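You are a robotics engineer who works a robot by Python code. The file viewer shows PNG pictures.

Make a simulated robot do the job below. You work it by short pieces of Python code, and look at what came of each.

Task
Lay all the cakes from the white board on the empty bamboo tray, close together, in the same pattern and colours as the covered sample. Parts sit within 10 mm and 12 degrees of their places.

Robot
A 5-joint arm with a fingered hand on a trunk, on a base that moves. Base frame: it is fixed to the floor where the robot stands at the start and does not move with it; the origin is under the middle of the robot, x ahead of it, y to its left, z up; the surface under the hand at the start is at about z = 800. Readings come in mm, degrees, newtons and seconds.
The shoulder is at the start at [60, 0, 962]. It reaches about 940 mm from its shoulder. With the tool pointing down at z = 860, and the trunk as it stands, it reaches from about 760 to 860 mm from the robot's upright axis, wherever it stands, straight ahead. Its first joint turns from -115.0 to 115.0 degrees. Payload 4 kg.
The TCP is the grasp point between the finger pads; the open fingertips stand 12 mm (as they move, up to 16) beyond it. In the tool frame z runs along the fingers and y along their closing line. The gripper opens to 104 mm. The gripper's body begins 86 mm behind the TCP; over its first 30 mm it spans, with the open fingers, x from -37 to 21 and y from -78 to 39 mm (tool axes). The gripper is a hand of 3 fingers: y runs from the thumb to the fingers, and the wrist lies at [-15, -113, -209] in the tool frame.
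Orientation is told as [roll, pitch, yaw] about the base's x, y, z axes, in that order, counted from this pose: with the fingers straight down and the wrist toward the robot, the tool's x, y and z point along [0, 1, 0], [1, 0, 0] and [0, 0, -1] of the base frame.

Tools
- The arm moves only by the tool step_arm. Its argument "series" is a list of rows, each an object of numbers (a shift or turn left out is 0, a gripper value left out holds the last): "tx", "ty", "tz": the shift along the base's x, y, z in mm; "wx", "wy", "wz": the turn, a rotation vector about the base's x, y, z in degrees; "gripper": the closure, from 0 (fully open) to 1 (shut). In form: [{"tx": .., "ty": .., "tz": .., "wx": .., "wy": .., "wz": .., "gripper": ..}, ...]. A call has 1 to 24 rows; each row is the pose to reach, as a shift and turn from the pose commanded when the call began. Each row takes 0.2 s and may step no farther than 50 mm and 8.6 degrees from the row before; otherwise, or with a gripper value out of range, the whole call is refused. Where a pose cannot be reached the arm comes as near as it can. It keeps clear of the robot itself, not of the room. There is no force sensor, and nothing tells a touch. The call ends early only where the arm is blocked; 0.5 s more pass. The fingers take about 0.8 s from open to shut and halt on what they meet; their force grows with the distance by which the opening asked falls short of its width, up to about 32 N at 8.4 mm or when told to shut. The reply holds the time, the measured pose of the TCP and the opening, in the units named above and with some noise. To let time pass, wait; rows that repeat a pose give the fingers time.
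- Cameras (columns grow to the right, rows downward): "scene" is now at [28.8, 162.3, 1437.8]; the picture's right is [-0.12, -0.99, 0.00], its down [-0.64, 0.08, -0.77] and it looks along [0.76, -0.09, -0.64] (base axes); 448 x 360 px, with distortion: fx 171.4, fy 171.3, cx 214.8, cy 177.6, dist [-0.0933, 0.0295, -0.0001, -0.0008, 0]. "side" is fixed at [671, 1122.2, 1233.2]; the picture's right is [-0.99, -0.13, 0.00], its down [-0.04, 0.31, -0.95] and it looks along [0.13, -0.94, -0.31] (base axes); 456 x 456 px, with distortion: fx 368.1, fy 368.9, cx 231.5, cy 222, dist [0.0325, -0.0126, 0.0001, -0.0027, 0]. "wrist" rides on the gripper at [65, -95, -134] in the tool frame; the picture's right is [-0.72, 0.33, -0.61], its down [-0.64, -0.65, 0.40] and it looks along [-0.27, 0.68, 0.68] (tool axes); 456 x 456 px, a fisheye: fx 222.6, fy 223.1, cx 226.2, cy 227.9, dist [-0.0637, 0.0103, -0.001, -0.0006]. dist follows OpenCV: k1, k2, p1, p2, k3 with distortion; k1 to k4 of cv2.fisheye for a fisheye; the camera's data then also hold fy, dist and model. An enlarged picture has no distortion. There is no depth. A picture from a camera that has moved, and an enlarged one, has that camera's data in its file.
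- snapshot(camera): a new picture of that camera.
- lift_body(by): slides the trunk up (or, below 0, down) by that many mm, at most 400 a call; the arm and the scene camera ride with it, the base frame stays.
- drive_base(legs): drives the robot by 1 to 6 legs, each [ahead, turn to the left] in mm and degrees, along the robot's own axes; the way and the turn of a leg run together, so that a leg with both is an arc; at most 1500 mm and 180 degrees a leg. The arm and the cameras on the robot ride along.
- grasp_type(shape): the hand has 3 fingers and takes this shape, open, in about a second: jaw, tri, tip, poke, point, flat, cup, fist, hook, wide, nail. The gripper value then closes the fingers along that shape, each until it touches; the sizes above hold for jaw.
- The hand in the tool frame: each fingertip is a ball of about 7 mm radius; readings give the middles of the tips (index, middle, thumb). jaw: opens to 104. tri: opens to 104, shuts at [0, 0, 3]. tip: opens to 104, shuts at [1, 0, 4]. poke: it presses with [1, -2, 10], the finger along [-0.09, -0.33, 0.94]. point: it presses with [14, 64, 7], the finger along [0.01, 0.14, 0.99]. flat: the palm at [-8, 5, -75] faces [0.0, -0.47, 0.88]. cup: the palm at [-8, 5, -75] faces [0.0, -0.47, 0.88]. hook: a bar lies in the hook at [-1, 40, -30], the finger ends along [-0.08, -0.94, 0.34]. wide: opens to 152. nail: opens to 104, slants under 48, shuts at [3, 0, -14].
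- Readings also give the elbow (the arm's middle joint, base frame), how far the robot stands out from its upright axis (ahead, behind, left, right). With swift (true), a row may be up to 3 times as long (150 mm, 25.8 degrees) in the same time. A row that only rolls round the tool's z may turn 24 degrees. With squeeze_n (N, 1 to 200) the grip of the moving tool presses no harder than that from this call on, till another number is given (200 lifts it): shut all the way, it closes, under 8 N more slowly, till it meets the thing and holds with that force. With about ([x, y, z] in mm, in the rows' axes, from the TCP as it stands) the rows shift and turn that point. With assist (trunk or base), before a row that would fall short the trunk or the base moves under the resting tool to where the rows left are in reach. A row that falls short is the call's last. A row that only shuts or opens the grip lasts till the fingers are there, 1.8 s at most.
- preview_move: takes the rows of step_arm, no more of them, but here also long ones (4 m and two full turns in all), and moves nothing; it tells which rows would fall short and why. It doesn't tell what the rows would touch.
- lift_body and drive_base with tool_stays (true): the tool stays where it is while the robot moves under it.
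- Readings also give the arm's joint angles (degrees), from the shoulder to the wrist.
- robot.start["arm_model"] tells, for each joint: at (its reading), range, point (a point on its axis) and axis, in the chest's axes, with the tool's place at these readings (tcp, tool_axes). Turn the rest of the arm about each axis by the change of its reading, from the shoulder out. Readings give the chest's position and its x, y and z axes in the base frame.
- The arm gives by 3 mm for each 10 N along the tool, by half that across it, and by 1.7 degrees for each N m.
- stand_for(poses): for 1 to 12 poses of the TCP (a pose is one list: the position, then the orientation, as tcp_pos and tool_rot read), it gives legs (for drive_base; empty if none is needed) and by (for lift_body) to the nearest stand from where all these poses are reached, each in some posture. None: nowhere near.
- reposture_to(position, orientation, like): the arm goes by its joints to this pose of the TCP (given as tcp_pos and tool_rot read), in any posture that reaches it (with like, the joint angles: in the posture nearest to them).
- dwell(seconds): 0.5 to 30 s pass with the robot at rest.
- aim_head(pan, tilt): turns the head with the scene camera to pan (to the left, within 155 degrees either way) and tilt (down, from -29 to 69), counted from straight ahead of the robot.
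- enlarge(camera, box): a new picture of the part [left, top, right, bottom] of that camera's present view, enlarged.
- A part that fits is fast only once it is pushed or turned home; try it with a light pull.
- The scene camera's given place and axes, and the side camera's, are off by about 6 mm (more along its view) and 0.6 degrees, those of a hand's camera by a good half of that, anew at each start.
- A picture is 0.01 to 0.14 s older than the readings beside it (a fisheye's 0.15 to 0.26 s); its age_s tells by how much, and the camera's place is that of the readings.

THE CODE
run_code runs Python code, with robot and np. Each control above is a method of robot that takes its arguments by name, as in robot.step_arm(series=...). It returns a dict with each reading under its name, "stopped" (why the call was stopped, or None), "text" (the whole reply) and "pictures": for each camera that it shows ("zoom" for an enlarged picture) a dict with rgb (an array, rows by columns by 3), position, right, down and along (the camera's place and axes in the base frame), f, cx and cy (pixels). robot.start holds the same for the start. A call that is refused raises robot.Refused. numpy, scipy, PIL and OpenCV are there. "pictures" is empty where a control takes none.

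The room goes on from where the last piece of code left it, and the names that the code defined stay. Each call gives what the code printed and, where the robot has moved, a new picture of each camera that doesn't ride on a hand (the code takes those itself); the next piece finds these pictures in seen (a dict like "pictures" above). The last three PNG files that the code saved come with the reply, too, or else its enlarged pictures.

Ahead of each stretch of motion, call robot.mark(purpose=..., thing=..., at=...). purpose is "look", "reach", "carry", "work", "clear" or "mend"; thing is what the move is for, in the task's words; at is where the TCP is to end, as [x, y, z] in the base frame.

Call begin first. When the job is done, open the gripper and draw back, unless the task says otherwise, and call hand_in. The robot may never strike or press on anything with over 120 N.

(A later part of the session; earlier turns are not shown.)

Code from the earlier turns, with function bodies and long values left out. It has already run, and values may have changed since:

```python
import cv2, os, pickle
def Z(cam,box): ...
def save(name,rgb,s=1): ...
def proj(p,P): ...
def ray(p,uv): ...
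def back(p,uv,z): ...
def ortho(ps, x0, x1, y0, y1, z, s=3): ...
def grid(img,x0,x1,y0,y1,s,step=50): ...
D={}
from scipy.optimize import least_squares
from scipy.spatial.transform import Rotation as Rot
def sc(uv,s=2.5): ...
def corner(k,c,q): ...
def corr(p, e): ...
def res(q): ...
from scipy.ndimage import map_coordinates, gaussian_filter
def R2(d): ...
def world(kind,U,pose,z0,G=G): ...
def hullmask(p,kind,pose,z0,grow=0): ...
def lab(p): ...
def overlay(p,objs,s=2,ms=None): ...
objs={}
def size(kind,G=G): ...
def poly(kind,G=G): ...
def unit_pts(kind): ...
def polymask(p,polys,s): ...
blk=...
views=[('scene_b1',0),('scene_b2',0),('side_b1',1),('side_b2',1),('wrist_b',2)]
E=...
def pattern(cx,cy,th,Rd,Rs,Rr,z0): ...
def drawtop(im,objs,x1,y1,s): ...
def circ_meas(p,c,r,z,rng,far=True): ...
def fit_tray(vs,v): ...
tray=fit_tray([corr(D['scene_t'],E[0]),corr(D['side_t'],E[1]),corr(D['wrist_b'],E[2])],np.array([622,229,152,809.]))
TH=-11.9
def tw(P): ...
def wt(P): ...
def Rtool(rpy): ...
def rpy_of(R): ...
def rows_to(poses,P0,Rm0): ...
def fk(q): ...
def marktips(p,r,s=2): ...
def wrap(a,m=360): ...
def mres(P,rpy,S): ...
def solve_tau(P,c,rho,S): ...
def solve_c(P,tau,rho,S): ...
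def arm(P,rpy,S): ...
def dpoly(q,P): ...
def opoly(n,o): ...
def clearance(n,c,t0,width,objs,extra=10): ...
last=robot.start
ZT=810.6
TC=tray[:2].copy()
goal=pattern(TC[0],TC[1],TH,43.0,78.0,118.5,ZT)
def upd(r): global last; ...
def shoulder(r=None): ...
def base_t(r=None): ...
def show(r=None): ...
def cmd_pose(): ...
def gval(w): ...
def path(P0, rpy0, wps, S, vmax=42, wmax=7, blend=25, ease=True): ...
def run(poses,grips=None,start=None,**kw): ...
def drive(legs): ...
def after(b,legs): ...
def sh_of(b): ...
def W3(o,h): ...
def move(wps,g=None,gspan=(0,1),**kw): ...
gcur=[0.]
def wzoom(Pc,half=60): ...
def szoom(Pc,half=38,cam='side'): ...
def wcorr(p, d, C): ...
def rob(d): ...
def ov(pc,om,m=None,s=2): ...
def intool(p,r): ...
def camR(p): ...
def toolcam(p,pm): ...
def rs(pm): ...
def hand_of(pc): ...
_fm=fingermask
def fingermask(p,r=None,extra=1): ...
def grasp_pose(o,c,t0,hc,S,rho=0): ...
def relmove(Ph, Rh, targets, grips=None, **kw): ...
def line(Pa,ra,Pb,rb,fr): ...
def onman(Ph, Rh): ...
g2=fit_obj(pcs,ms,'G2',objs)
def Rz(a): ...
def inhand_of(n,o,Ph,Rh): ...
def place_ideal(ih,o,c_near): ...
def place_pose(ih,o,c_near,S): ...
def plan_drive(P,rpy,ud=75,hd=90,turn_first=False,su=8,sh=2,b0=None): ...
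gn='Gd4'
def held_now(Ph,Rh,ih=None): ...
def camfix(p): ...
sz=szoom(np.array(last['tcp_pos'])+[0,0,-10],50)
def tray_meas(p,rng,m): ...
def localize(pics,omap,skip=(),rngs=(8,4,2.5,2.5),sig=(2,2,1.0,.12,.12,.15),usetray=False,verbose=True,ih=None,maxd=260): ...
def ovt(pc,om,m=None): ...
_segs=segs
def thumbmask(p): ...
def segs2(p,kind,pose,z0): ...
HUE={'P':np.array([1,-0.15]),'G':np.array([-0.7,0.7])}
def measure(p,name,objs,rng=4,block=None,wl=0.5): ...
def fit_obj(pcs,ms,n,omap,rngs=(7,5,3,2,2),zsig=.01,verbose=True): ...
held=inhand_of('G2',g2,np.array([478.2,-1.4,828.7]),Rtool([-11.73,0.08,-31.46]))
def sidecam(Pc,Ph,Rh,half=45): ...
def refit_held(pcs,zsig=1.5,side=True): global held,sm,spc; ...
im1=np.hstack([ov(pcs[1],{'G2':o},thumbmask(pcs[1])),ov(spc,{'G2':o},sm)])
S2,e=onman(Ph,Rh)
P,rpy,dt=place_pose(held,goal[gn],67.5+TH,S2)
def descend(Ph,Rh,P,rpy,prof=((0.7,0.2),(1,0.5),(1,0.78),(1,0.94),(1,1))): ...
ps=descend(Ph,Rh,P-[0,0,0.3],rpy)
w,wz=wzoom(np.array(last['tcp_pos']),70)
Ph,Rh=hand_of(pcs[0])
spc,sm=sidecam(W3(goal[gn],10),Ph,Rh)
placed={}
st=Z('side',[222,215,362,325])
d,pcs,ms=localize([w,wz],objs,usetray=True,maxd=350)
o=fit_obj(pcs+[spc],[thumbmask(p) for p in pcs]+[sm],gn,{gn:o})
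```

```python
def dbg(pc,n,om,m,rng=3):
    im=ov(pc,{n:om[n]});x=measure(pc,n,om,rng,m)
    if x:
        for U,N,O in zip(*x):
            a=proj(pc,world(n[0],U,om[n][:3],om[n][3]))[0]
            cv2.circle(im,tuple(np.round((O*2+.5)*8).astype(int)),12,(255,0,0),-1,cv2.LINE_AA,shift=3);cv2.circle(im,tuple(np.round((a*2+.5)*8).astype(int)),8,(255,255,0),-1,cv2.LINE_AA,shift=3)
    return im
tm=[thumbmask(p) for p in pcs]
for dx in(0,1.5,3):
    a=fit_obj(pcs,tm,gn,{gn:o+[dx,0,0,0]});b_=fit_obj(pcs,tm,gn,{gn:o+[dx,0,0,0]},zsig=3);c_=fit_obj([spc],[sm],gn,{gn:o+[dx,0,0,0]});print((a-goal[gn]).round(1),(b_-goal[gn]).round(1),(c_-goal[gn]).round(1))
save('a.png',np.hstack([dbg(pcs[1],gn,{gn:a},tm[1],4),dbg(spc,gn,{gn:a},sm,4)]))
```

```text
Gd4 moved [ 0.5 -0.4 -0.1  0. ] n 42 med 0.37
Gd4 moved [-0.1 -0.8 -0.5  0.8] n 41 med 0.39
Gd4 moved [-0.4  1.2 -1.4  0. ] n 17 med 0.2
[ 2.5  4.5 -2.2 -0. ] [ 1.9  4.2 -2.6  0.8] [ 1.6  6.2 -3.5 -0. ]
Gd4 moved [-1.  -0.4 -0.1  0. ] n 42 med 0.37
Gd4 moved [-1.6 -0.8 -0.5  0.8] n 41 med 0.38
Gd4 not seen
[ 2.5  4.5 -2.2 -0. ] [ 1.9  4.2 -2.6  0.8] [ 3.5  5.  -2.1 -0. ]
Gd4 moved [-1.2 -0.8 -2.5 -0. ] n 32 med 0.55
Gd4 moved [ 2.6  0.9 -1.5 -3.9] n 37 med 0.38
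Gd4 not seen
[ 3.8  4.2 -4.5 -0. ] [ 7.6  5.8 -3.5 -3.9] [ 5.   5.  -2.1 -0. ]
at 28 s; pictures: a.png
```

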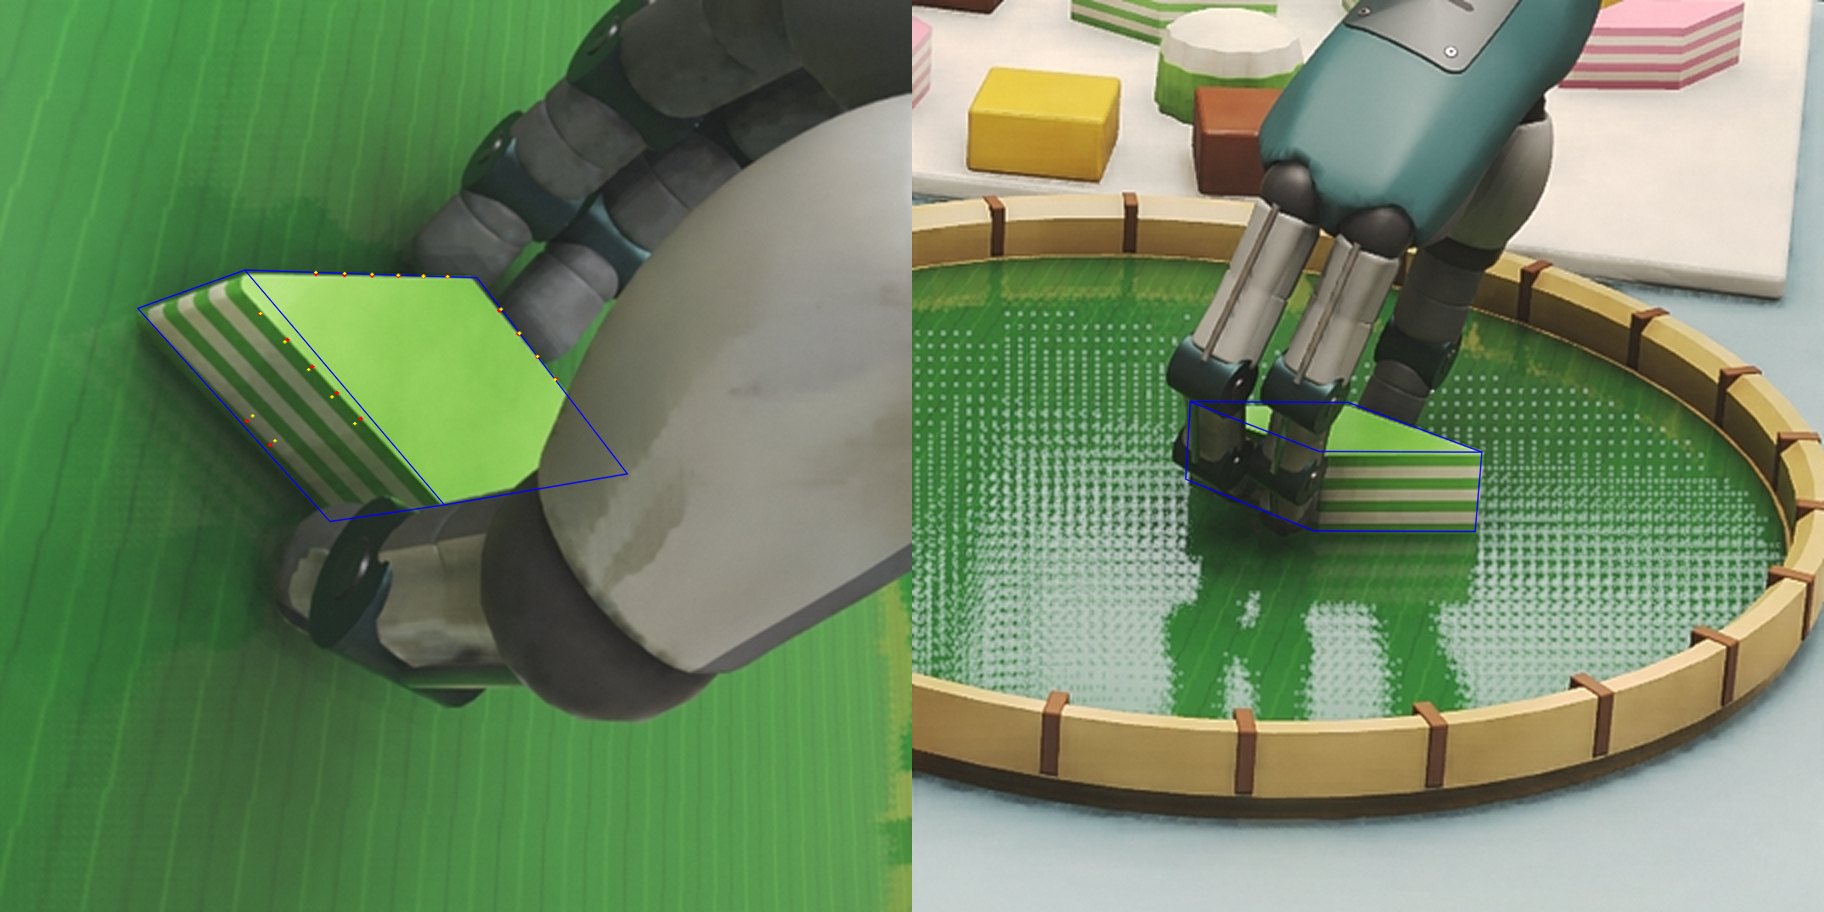

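```python
def coarse(pcs,ms,n,om,span=8,aspan=10):
    kind=n[0];o=om[n].copy()
    if kind not in 'YBPG': return o
    V=poly(kind);h=size(kind)[1];ins=[];outs=[]
    for i in range(4):
        a,b=V[i],V[(i+1)%4];e=(b-a)/np.linalg.norm(b-a);nn=np.array([e[1],-e[0]])
        for t in np.linspace(0.15,0.85,6):
            q=a+(b-a)*t;ins+=[q-nn*0.9,q-nn*3];outs+=[q+nn*0.9,q+nn*2.2]
    Q=np.array(ins+outs);sg=np.r_[np.ones(len(ins)),-np.ones(len(outs))]
    g=np.arange(-span,span+.1,1.);A=np.arange(-aspan,aspan+.1,2.);X,Y,AA=[v.ravel() for v in np.meshgrid(g,g,A,indexing='ij')]
    ca,sa=np.cos(np.radians(o[2]+AA))[:,None],np.sin(np.radians(o[2]+AA))[:,None]
    Pw=np.stack([o[0]+X[:,None]+ca*Q[:,0]-sa*Q[:,1],o[1]+Y[:,None]+sa*Q[:,0]+ca*Q[:,1],np.full((len(X),len(Q)),o[3]+h)],-1);sc_=np.zeros(len(X))
    for pc,m in zip(pcs,ms):
        if pc.get('model')=='fisheye' and len(pcs)>1: continue
        L=lab(pc);H,Wd=L.shape[:2];m=m.copy()
        for k,ok in om.items():
            if k!=n and ok[3]>o[3]+10: m|=hullmask(pc,k[0],ok[:3],ok[3],2)
        uv=np.round(proj(pc,world(kind,np.vstack([unit_pts(kind)[4:]*[f,f,1] for f in(0.1,0.25,0.4,0.55)]),o[:3],o[3]))).astype(int)
        uv=[u for u in uv if 0<=u[0]<Wd and 0<=u[1]<H and not m[u[1],u[0]]]
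        if len(uv)<3: continue
        ct=np.median([L[u[1],u[0]] for u in uv],0);sim=np.exp(-0.5*(np.linalg.norm((L-ct)*[.5,1,1],axis=2)/11)**2)-0.5;sim[m>0]=0
        u=proj(pc,Pw.reshape(-1,3));sc_+=(map_coordinates(sim,[u[:,1],u[:,0]],order=1,cval=0).reshape(len(X),-1)*sg).sum(1)
    i=(sc_-0.01*(X**2+Y**2)-0.004*AA**2).argmax();return o+[X[i],Y[i],AA[i],0]
_fit=fit_obj
def fit_obj(pcs,ms,n,om,span=8,aspan=10,zsig=.01,verbose=True):
    o0=om[n];o=coarse(pcs,ms,n,om,span,aspan)
    o1=_fit(pcs,ms,n,{**om,n:o},rngs=(3,2,2) if n[0] in 'YBPG' else (8,5,3,2),zsig=zsig,verbose=False)
    if verbose: print(n,'coarse',(o-o0)[:3].round(1),'fit',(o1-o0).round(1))
    return o1
for dx in(-3,0,4): print((fit_obj(pcs,tm,gn,{gn:goal[gn]+[dx,0,0,0]})-goal[gn]).round(1))
def look(Pc,half=75,extra={},skip=(),usetray=False,ih=None,maxd=260):
    global w,wz,pcs,ms,tm,Ph,Rh
    w,wz=wzoom(Pc,half);om={**objs,**placed,**extra}
    d,pcs,ms=localize([w,wz],om,skip=skip,usetray=usetray,ih=ih,maxd=maxd);Ph,Rh=hand_of(pcs[0]);tm=[thumbmask(p) for p in pcs]
    print('  hand',Ph.round(1),rpy_of(Rh).round(1),'- cmd',(Ph-cmd_pose()[0]).round(1))
    return om
o=fit_obj(pcs,tm,gn,{gn:goal[gn]});placed={}
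robot.mark(purpose='mend',thing='green diamond cake, 5 mm from its place',at=(Ph-[2.5,4.5,0]).round().tolist())
upd(robot.step_arm(series=[dict(gripper=1.0)],squeeze_n=5));gcur[0]=1.;show()
look(np.array(last['tcp_pos']),usetray=True,extra={gn:o},skip=[gn])
o=fit_obj(pcs,tm,gn,{gn:o});print((o-goal[gn]).round(1))
held=inhand_of('G2',o,Ph,Rh)
S2,e=onman(Ph,Rh);P,rpy,dt=place_pose(held,goal[gn],67.5+TH,S2);print('off',round(e,1),'dt',round(dt,1),P.round(1),rpy.round(1))
r0=rpy_of(Rh);ps=[(Ph+(P-Ph)*f+[0,0,z],Rtool(r0+(rpy-r0)*f)) for f,z in((0.2,2),(0.9,2),(1,0),(1,0),(1,0))]
relmove(Ph,Rh,ps,[None]*4+[gval(38)]);gcur[0]=gval(38);show()
look(np.array(last['tcp_pos']),usetray=True,extra={gn:goal[gn]},skip=[gn]);print('hand-plan',(Ph-P).round(1))
placed[gn]=fit_obj(pcs,tm,gn,{gn:goal[gn]})
spc,sm=sidecam(W3(goal[gn],10),Ph,Rh)
save('a.png',np.hstack([ov(pcs[1],placed),ov(spc,placed)]))
```

```text
Gd4 coarse [ 6.  4. -4.] fit [ 5.5  4.5 -2.2  0. ]
[ 2.5  4.5 -2.2  0. ]
Gd4 coarse [ 3.  4. -4.] fit [ 2.5  4.5 -2.2  0. ]
[ 2.5  4.5 -2.2  0. ]
Gd4 coarse [-1.  4. -4.] fit [-1.5  4.5 -2.2  0. ]
[ 2.5  4.5 -2.2  0. ]
Gd4 coarse [ 3.  4. -4.] fit [ 2.5  4.5 -2.2  0. ]
t 29.1 tcp [590.8, 232.1, 826.6] [-11.3, 0.2, 54.8] w 24.3 tips [[5.7, 18.9, 4.3], [-10.8, 20.1, 3.6], [-0.2, -22.1, 3.6]] q [38.1, 50.5, 0.0, 64.2, 0.0, 26.9, -18.4] base_t [  77.7 -297.    90.2] chest z 961.1
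loc [ 1.91  3.94  0.54 -0.01 -0.02  0.02] n 64 med 0.25
  hand [590.8 236.3 825.7] [-11.2   0.1  54.8] - cmd [-0.3  3.8  0.2]
Gd4 coarse [ 0. -1.  0.] fit [-0.6 -0.5  1.2  0. ]
[ 1.9  4.  -0.9  0. ]
off 1.7 dt -0.8 [588.9 232.4 825.7] [-12.1   0.1  55.8]
t 30.9 tcp [588.0, 229.1, 824.9] [-11.8, -0.1, 55.2] w 36.7 tips [[6.0, 26.3, 4.4], [-11.7, 26.2, 4.0], [-0.8, -27.0, 3.0]] q [38.1, 49.7, 0.0, 66.0, 0.0, 25.7, -19.1] base_t [  77.7 -297.    90.2] chest z 961.1
loc [ 2.15  5.07  0.34  0.01 -0.02  0.02] n 62 med 0.23
  hand [588.9 232.8 825.9] [-11.8  -0.1  55.3] - cmd [0.5 4.4 0.3]
hand-plan [0.  0.4 0.2]
Gd4 coarse [0. 0. 0.] fit [-0.   0.2 -0.1  0. ]
at 31 s; pictures: scene, side, a.png
```

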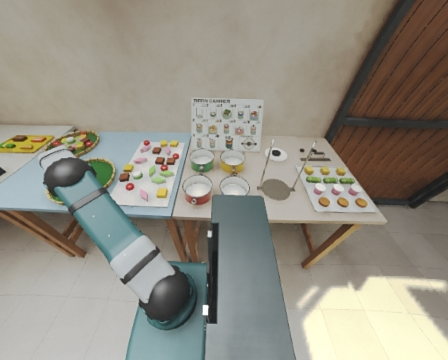

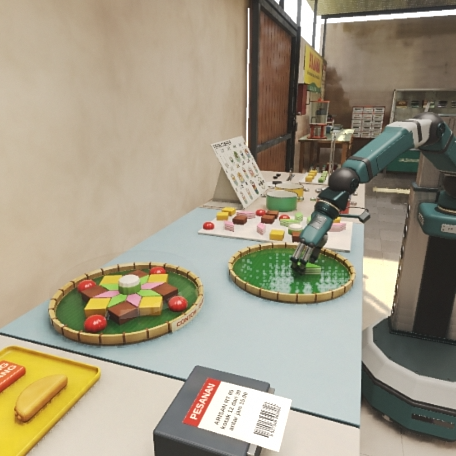

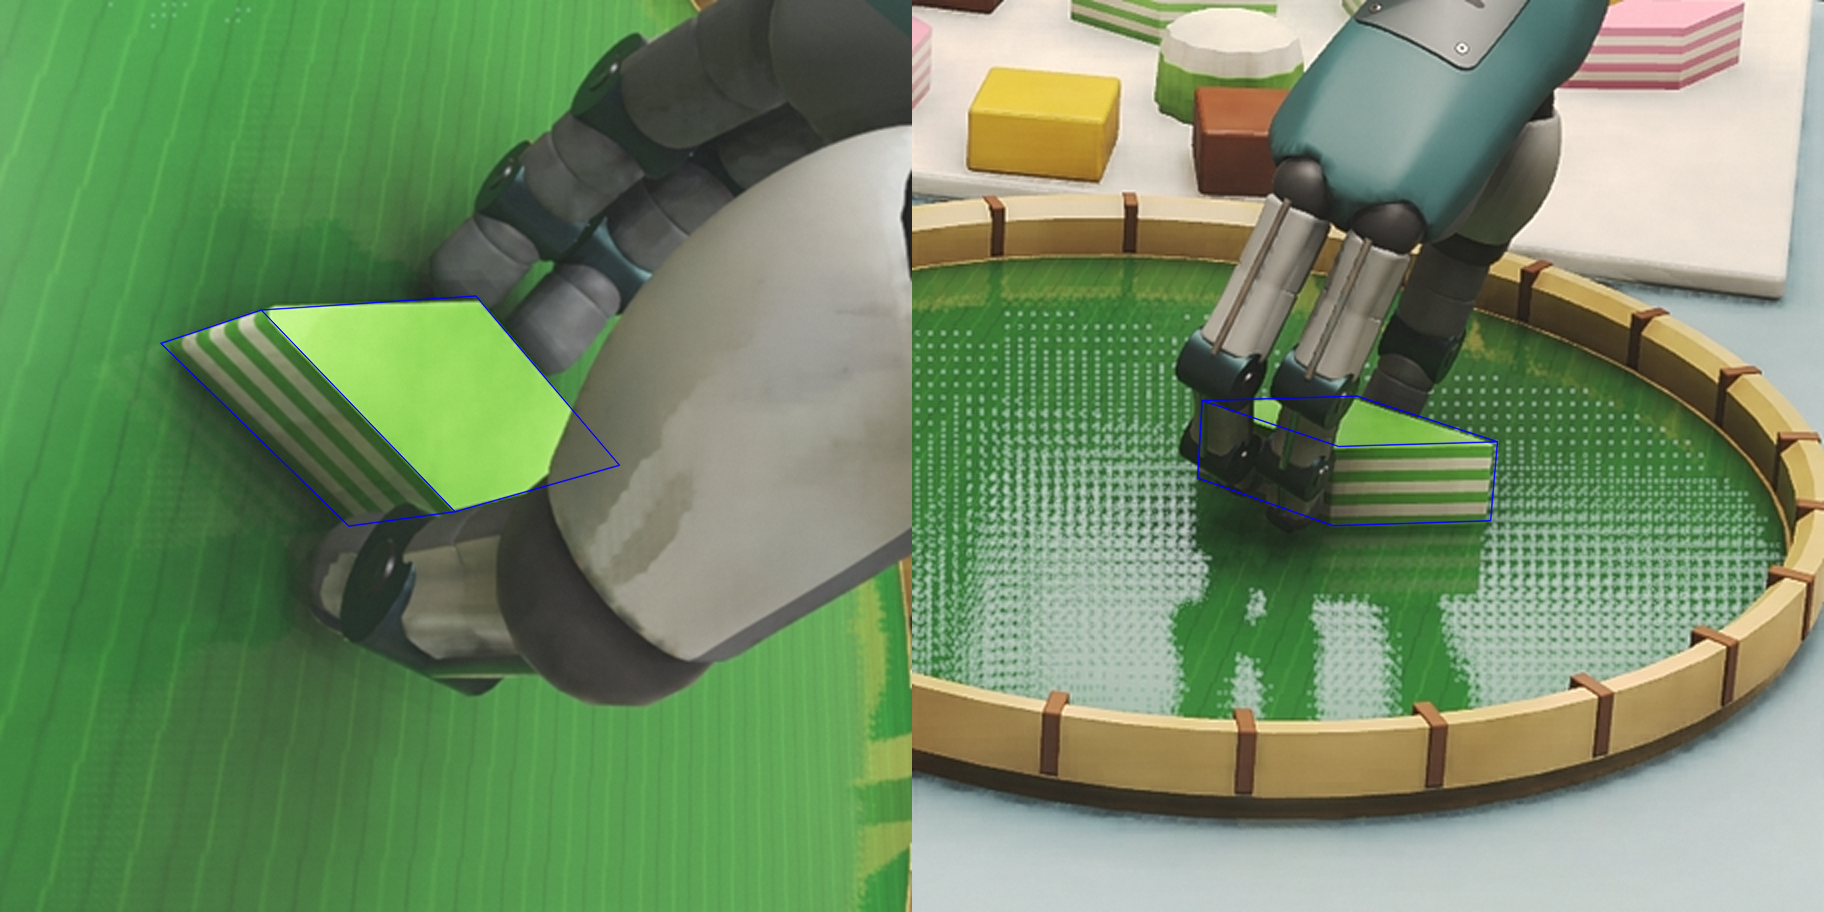

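```python
import inspect
def path(P0,rpy0,wps,S,vmax=42,wmax=7,blend=14,soft=True):
    def pol(P,t,r): d=np.array(P[:2])-S[:2];return np.array([np.arctan2(d[1],d[0]),np.hypot(*d),P[2],t,r])
    K=[pol(P0,rpy0[0],rpy0[1])]+[pol(*w) for w in wps];Q=[K[0]]
    def ln(a,b): return max(np.sqrt(((b[0]-a[0])*(a[1]+b[1])/2)**2+(b[1]-a[1])**2+(b[2]-a[2])**2),vmax/wmax*np.sqrt(np.degrees(b[0]-a[0])**2+(1.7*(b[3]-a[3]))**2+(b[4]-a[4])**2),1e-6)
    for i in range(1,len(K)):
        if i<len(K)-1:
            la,lb=ln(K[i-1],K[i]),ln(K[i],K[i+1]);fa=min(0.5,blend*(3 if la>lb else 1)/la);fb=min(0.5,blend*(1 if la>lb else 3)/lb)
            A=K[i]+(K[i-1]-K[i])*fa;B=K[i]+(K[i+1]-K[i])*fb
            Q+=list(Q[-1]+(A-Q[-1])*np.linspace(0,1,20)[1:,None])
            Q+=[(1-t)**2*A+2*t*(1-t)*K[i]+t*t*B for t in np.linspace(0,1,12)[1:]]
        else: Q+=list(Q[-1]+(K[i]-Q[-1])*np.linspace(0,1,20)[1:,None])
    Q=np.array(Q)
    def pose(q):
        P=np.array([S[0]+q[1]*np.cos(q[0]),S[1]+q[1]*np.sin(q[0]),q[2]]);return P,Rtool([q[3],q[4],solve_c(P,q[3],q[4],S)])
    ps=[pose(q) for q in Q]
    ds=[max(np.linalg.norm(b[0]-a[0])/vmax,Rot.from_matrix(b[1]@a[1].T).magnitude()*57.3/wmax)+1e-9 for a,b in zip(ps,ps[1:])]
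    s=np.r_[0,np.cumsum(ds)];T=s[-1];n=2;up=[0.25,0.5,0.75];dn=[0.05,0.18,0.42,0.7] if soft else [0.35,0.7]
    while True:
        v=np.array([min(up[i] if i<len(up) else 1,dn[n-1-i] if n-1-i<len(dn) else 1) for i in range(n)])
        if v.sum()>=T: break
        n+=1
    return [pose(np.array([np.interp(x,s,Q[:,j]) for j in range(5)])) for x in np.cumsum(v)/v.sum()*T]
def move(wps,g=None,zfree=None,**kw):
    st=cmd_pose();S,e=onman(*st)
    if abs(e)>2.5: print('  off manifold',round(e,1));S=shoulder()
    else: S=(S+shoulder())/2
    ps=path(st[0],rpy_of(st[1]),wps,S,**{k:kw.pop(k) for k in('vmax','wmax','blend','soft') if k in kw});gs=None
    if g is not None and abs(g-gcur[0])>0.03:
        i0=next((i for i,p in enumerate(ps) if zfree is None or p[0][2]>zfree),len(ps)-1);i0=min(i0+1,len(ps)-1);gs=[None]*i0+[g]*(len(ps)-i0);gcur[0]=g
    return run(ps,gs,st,**kw)
ZC=884.
def travel(target,legs=None,hover=32,g=None,frac=1.0,zc=ZC):
    # lift, swing, (drive,) and come down to the hover point over target(S)
    Pc,Rc=cmd_pose();r=rpy_of(Rc);up=[(np.r_[Pc[:2],zc],r[0],r[1])] if Pc[2]<zc-8 else []
    if legs:
        b0=base_t();b=after(b0,legs);P,rpy=target(sh_of(b))
        q=R2(b0[2]-b[2])@(tw(P)[0]-b[:2])+b0[:2];Pq=np.r_[wt(q)[0],zc];Pq[:2]=Pc[:2]+(Pq[:2]-Pc[:2])*frac
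        print('  hand before the drive (table)',tw(Pq)[0].round())
        wps=up+([(Pq,r[0]+(rpy[0]-r[0])*frac,r[1]+(rpy[1]-r[1])*frac)] if frac>0 else [])
        move(wps,g,zfree=860,soft=False);drive(legs);up=[];g=None
    P,rpy=target(shoulder());print('  target',P.round(1),np.round(rpy,1),'wrist',np.round(arm(P,rpy,shoulder())))
    move(up+[(np.r_[P[:2],max(zc-4,P[2]+hover+16)],rpy[0],rpy[1]),(P+[0,0,hover],rpy[0],rpy[1])],g,zfree=860)
def cdir(n,c_t):
    # closing direction square to a pair of sides, nearest to c_t (table frame)
    o=objs[n];c=c_t+TH
    if n[0] in 'YB': return c+wrap(o[2]-c,90)
    if n[0] in 'PG': return min((c+wrap(o[2]+s*66.5-c,180) for s in(1,-1)),key=lambda x:abs(x-c))
    return c
def gp(n,c_t,S,t0=None,hc=13,rho=0):
    c=cdir(n,c_t)
    if t0 is None: t0=2.5 if n[0] not in 'PG' else (2.5 if wrap(objs[n][2]-c,180)>0 else -2.5)
    P,rpy=grasp_pose(objs[n],c,t0,hc,S,rho);return grasp_pose(objs[n],c,t0,hc+2.5*np.sin(np.radians(rpy[0])),S,rho)
def stand(P,rpy,tau,**kw): return plan_drive(P,[tau,rpy[1],rpy[2]],**kw)
def grab(n,c_t,sq=5,**kw):
    global held
    look(W3(objs[n],15),skip=[]);objs[n]=fit_obj(pcs,ms,n,objs,span=4,aspan=6)
    im=ov(pcs[1],objs)
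    S2,e=onman(Ph,Rh);P,rpy=gp(n,c_t,S2,**kw);print('  off',round(e,1),'corr',(P-Ph).round(1),np.round(rpy,1))
    assert np.hypot(*(P-Ph)[:2])<10
    ps=descend(Ph,Rh,P,rpy,((0.8,0.15),(1,0.5),(1,0.85),(1,1)))
    relmove(Ph,Rh,ps+[ps[-1]],[None]*4+[1.0],squeeze_n=sq);gcur[0]=1.0;print('  width',last['grip_width'],last['fingertips'])
    look(W3(objs[n],15),skip=[n]);print('  hand-plan',(Ph-P).round(1))
    o=fit_obj(pcs,tm,n,objs,span=5);held=inhand_of(n,o,Ph,Rh);print('  in hand',held['p'].round(1))
    save('a.png',np.hstack([im,ov(pcs[1],{**objs,n:o})]));objs.pop(n)
def hover_look(gn,extra={}):
    look(np.array(last['tcp_pos'])+[0,0,-20],half=85,usetray=True,ih=held,maxd=300,extra=extra);return refit_held(pcs,zsig=0.3,side=False)
def refit_held(pcs,zsig=0.3,side=False):
    global held
    Ph,Rh=hand_of(pcs[0]);hn=held_now(Ph,Rh);n=held['n']
    o=fit_obj(pcs,[thumbmask(p) for p in pcs],n,{n:hn},span=4,aspan=6,zsig=zsig)
    held=dict(held,p=Rh.T@(W3(o,held['h']/2)-Ph),R=Rh.T@Rz(o[2]-hn[2])@Rh@held['R']);return o
n='G1';ct=62.5
P,rpy=gp(n,ct,sh_of([78,-500,90]));L,b=stand(P,rpy,-20,ud=78)
robot.mark(purpose='reach',thing='green diamond cake on the white board',at=P.round().tolist())
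travel(lambda S:gp(n,ct,S),L,g=gval(41));show()
grab(n,ct)
```

```text
plan [[-186.1, -0.2]] -> [  77.9 -483.1   90. ] q1 52.9 wrist dist 572
  hand before the drive (table) [634. 180.]
drove [[-186.1, -0.2]] -> [  78.6 -483.7   89.8] t 35.0
  target [ 620.2 -138.5  827.4] [-19.9   0.   49.6] wrist [ 25. 572.]
t 36.1 tcp [620.6, -139.3, 859.1] [-20.2, 0.1, 49.8] w 36.7 tips [[6.0, 26.3, 4.4], [-11.7, 26.2, 4.0], [0.3, -27.7, 2.9]] q [52.5, 38.7, 0.0, 80.8, 0.0, 19.2, -31.3] base_t [  78.6 -483.4   89.8] chest z 960.9
loc [ 2.59  5.03  1.21  0.05 -0.06 -0.14] n 416 med 0.36
  hand [ 621.5 -133.8  859.6] [-20.1  -0.   49.8] - cmd [1.4 4.5 0. ]
G1 coarse [ 0. -1.  0.] fit [ 0.3 -0.5  0.2 -0. ]
  off 4.4 corr [ -1.   -5.1 -32.3] [-20.5   0.   49.8]
  width 23.1 [[5.6, 19.7, 5.4], [-10.4, 20.9, 3.7], [-0.5, -20.7, 3.1]]
loc [ 3.03  4.71 -0.32 -0.02 -0.02 -0.06] n 333 med 0.33
  hand [ 619.  -138.6  826.5] [-20.1   0.1  49.8] - cmd [ 0.6  5.4 -0.4]
  hand-plan [-1.5  0.3 -0.9]
G1 coarse [-2. -2.  2.] fit [-1.9 -1.9  1.8  0. ]
  in hand [ 1.5 -2.5  3.5]
at 38 s; pictures: scene, side, a.png
```

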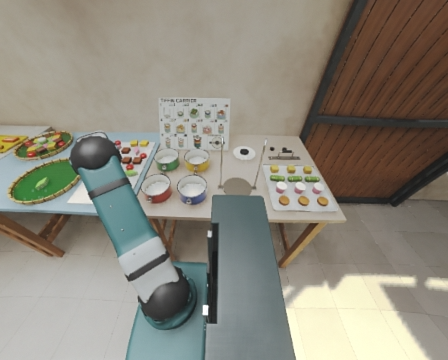

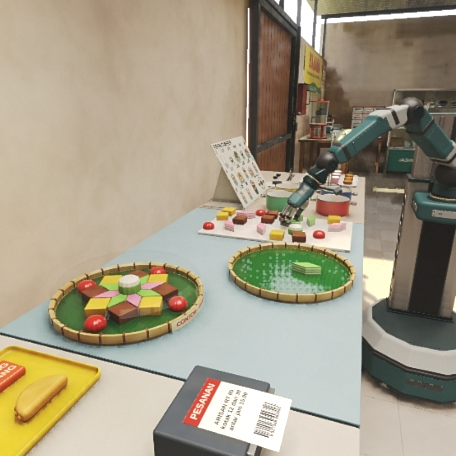

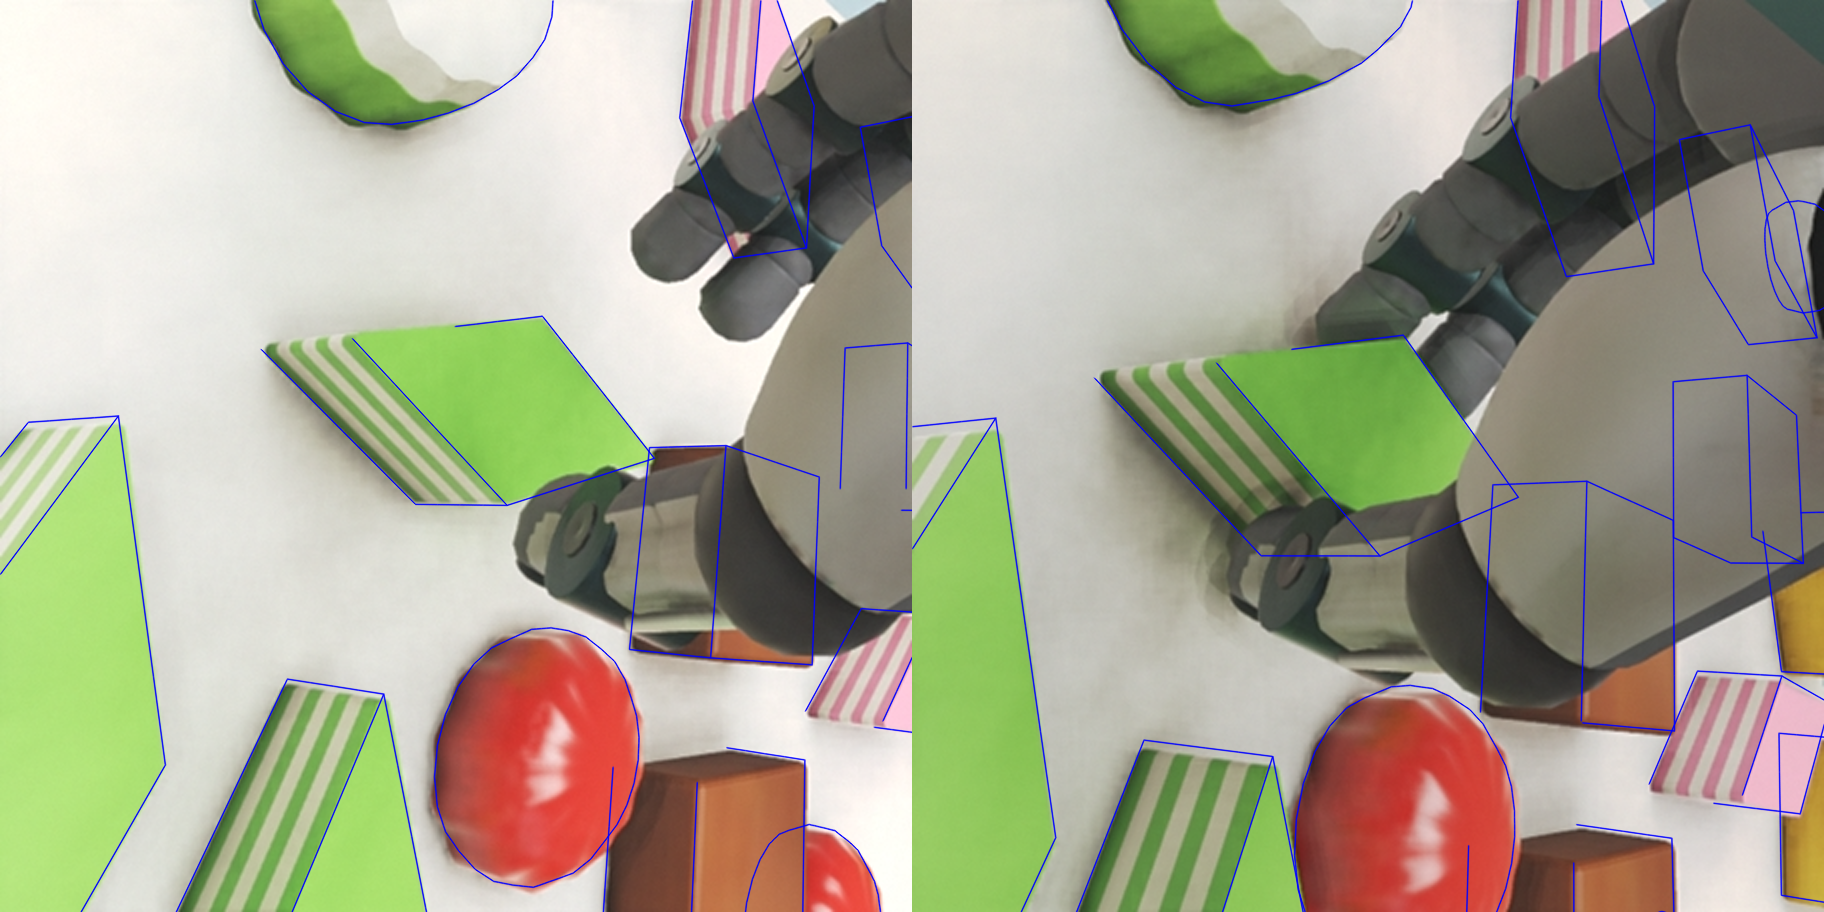

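```python
OFF=np.array([0.8,5.0,0.])
_sh,_bt,_cp,_cf=shoulder,base_t,cmd_pose,camfix
def shoulder(r=None): return _sh(r)+OFF
def base_t(r=None): return _bt(r)+np.r_[tw(OFF)[0],0]
def cmd_pose(): P,R=_cp();return P+OFF,R
def camfix(p): q=_cf(p);q['position']=q['position']+OFF;return q
def look(Pc,half=75,extra={},skip=(),usetray=False,ih=None,maxd=260):
    global w,wz,pcs,ms,tm,Ph,Rh,OFF
    w,wz=wzoom(Pc-OFF,half);om={**objs,**placed,**extra}
    d,pcs,ms=localize([w,wz],om,skip=skip,usetray=usetray,ih=ih,maxd=maxd,verbose=False);Ph,Rh=hand_of(pcs[0]);tm=[thumbmask(p) for p in pcs]
    e=Ph-cmd_pose()[0];OFF=OFF+np.r_[e[:2],0]
    print('  look d',d[:3].round(1),'hand',Ph.round(1),rpy_of(Rh).round(1),'- cmd',e.round(1),'OFF',OFF[:2].round(1))
    return om
def tcp(): return cmd_pose()[0]
def carry(o,c_t,nodrive=False,hover=30,frac=1.0,legs=None,zc=ZC,**kw):
    Pi,ri=place_ideal(held,o,c_t+TH);L=legs
    if not nodrive and L is None: L,b=plan_drive(Pi,ri,**kw)
    robot.mark(purpose='carry',thing=NAME[held['n'][0]]+' to the bamboo tray',at=(Pi-OFF).round().tolist())
    travel(lambda S:place_pose(held,o,c_t+TH,S)[:2],L,hover=hover,frac=frac,zc=zc)
    look(tcp()+[0,0,-20],half=85,usetray=True,ih=held,maxd=300);oh=refit_held(pcs)
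    P,rpy,dt=place_pose(held,o,c_t+TH,onman(Ph,Rh)[0]);print('  tilt change',round(dt,1),'corr',(P-Ph).round(1))
    save('b.png',np.hstack([ovt(pcs[0],{**objs,**placed}),ov(pcs[1],{**placed,held['n']:oh})]))
NAME={'G':'green diamond cake','P':'pink diamond cake','Y':'yellow square cake','B':'brown square cake','R':'red round cake','C':'green and white round cake'}
def setdown(gn,o,c_t,opening,side=(0,0),dz=-0.3):
    # side: how far beside its place the cake comes down before it slides in
    P,rpy,dt=place_pose(held,o,c_t+TH,onman(Ph,Rh)[0]);assert np.hypot(*(P-Ph)[:2])<10 and abs(dt)<7
    P=P+[0,0,dz];sd=np.r_[side,0];ps=descend(Ph,Rh,P,rpy,((0.9,0.1),(1,0.4),(1,0.72),(1,0.92),(1,1)))
    ps=[(p+sd*f,R) for (p,R),f in zip(ps,(0.9,1,1,0.4,0))]
    relmove(Ph,Rh,ps+[ps[-1]],[None]*5+[gval(opening)]);gcur[0]=gval(opening)
    look(W3(o,12),usetray=True,extra={gn:o},skip=[gn]);print('  hand-plan',(Ph-P).round(1),'width',last['grip_width'])
    placed[gn]=fit_obj(pcs,tm,gn,{**placed,gn:o},span=6)
    spc,sm=sidecam(np.r_[TC,ZT+10],Ph,Rh,50)
    save('c.png',np.hstack([ov(pcs[1],placed),ov(spc,placed)]))
gn='Gd0';carry(goal[gn],67.5,ud=78)
```

```text
plan [[327.5, 0.3]] -> [  78.7 -150.9   90.1] q1 50.1 wrist dist 568
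  hand before the drive (table) [614.  19.]
drove [[327.5, 0.3]] -> [  79.1 -150.6   90.5] t 42.0
  target [670.1 216.1 825.4] [-20.1   0.1  52.8] wrist [ 28. 568.]
  look d [ 1.7 -1.5  0.6] hand [669.  216.4 855.9] [-20.2  -0.1  52.8] - cmd [-0.7  0.2  0.2] OFF [0.1 5.2]
G1 coarse [1. 0. 0.] fit [ 0.9 -0.1  1.3  0.1]
  tilt change 1.2 corr [  0.3  -0.2 -30.5]
at 44 s; pictures: scene, side, b.png
```

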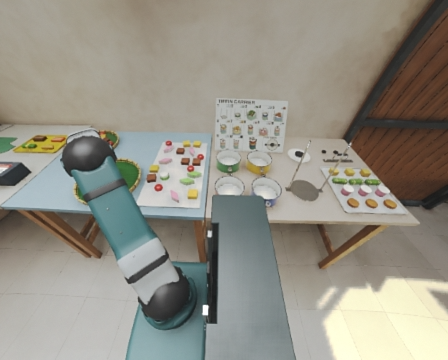

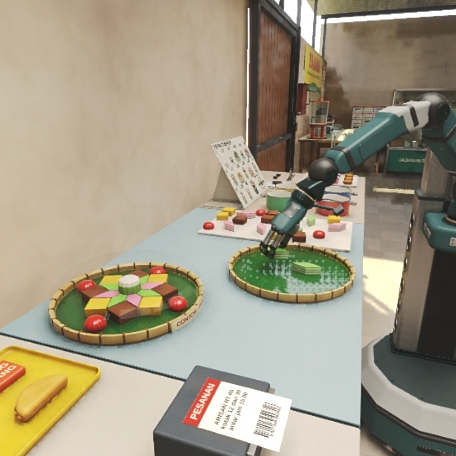

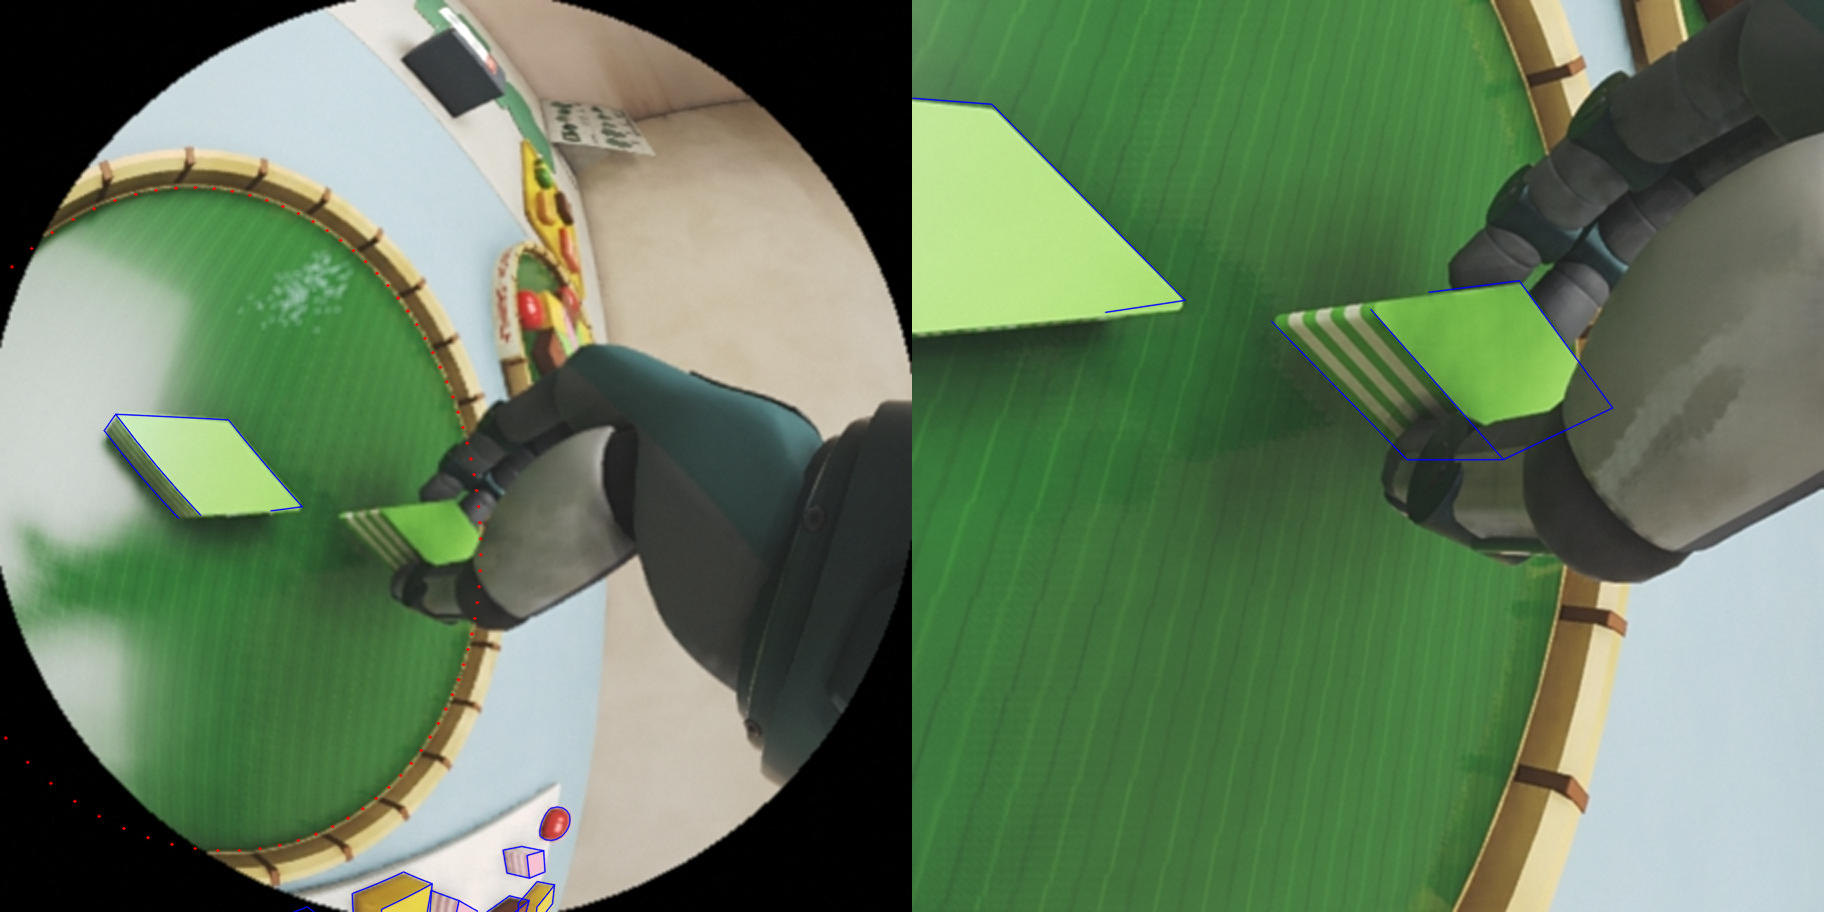

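```python
setdown(gn,goal[gn],67.5,38)
n='P1';ct=25.8
P,rpy=gp(n,ct,shoulder());print(P,rpy,arm(P,rpy,shoulder()))
robot.mark(purpose='reach',thing='pink diamond cake on the white board',at=(P-OFF).round().tolist())
travel(lambda S:gp(n,ct,S),g=gval(38))
grab(n,ct)
```

```text
look d [1.9 0.2 0.2] hand [669.  215.4 825.1] [-18.9   0.3  51.5] - cmd [-0.5 -1.3  0. ] OFF [-0.4  3.8]
  hand-plan [-0.2 -0.7  0.1] width 38.0
Gd0 coarse [-1. -1. -2.] fit [-1.7 -0.7 -1.6  0. ]
[831.19396167 -81.71155382 828.01012831] [-8.874510562778866, 0, np.float64(12.944622704623422)] (np.float64(1.367683466384374), np.float64(664.153122208343))
  target [831.2 -81.7 828. ] [-8.9  0.  12.9] wrist [  1. 664.]
  look d [ 1.5 -0.6  0.4] hand [831.5 -80.7 860. ] [-8.8  0.1 13. ] - cmd [ 0.2  1.3 -0.2] OFF [-0.2  5.1]
P1 coarse [0. 0. 2.] fit [0.1 0.2 0.8 0. ]
  off -1.8 corr [ -0.2  -0.7 -32.1] [-9.5  0.  13.8]
  width 27.3 [[6.0, 19.4, 4.6], [-11.5, 18.8, 4.2], [-0.5, -21.5, 3.1]]
  look d [ 3.4 -2.6  0.3] hand [832.1 -82.  827.9] [-9.4 -0.2 13.6] - cmd [ 0.3 -1.4 -0. ] OFF [0.1 3.7]
  hand-plan [ 0.7 -0.6 -0.1]
P1 coarse [-2.  0. -2.] fit [-1.9 -0.2 -1.8  0. ]
  in hand [ 3.7 -3.   4.7]
at 51 s; pictures: scene, side, c.png, a.png
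```

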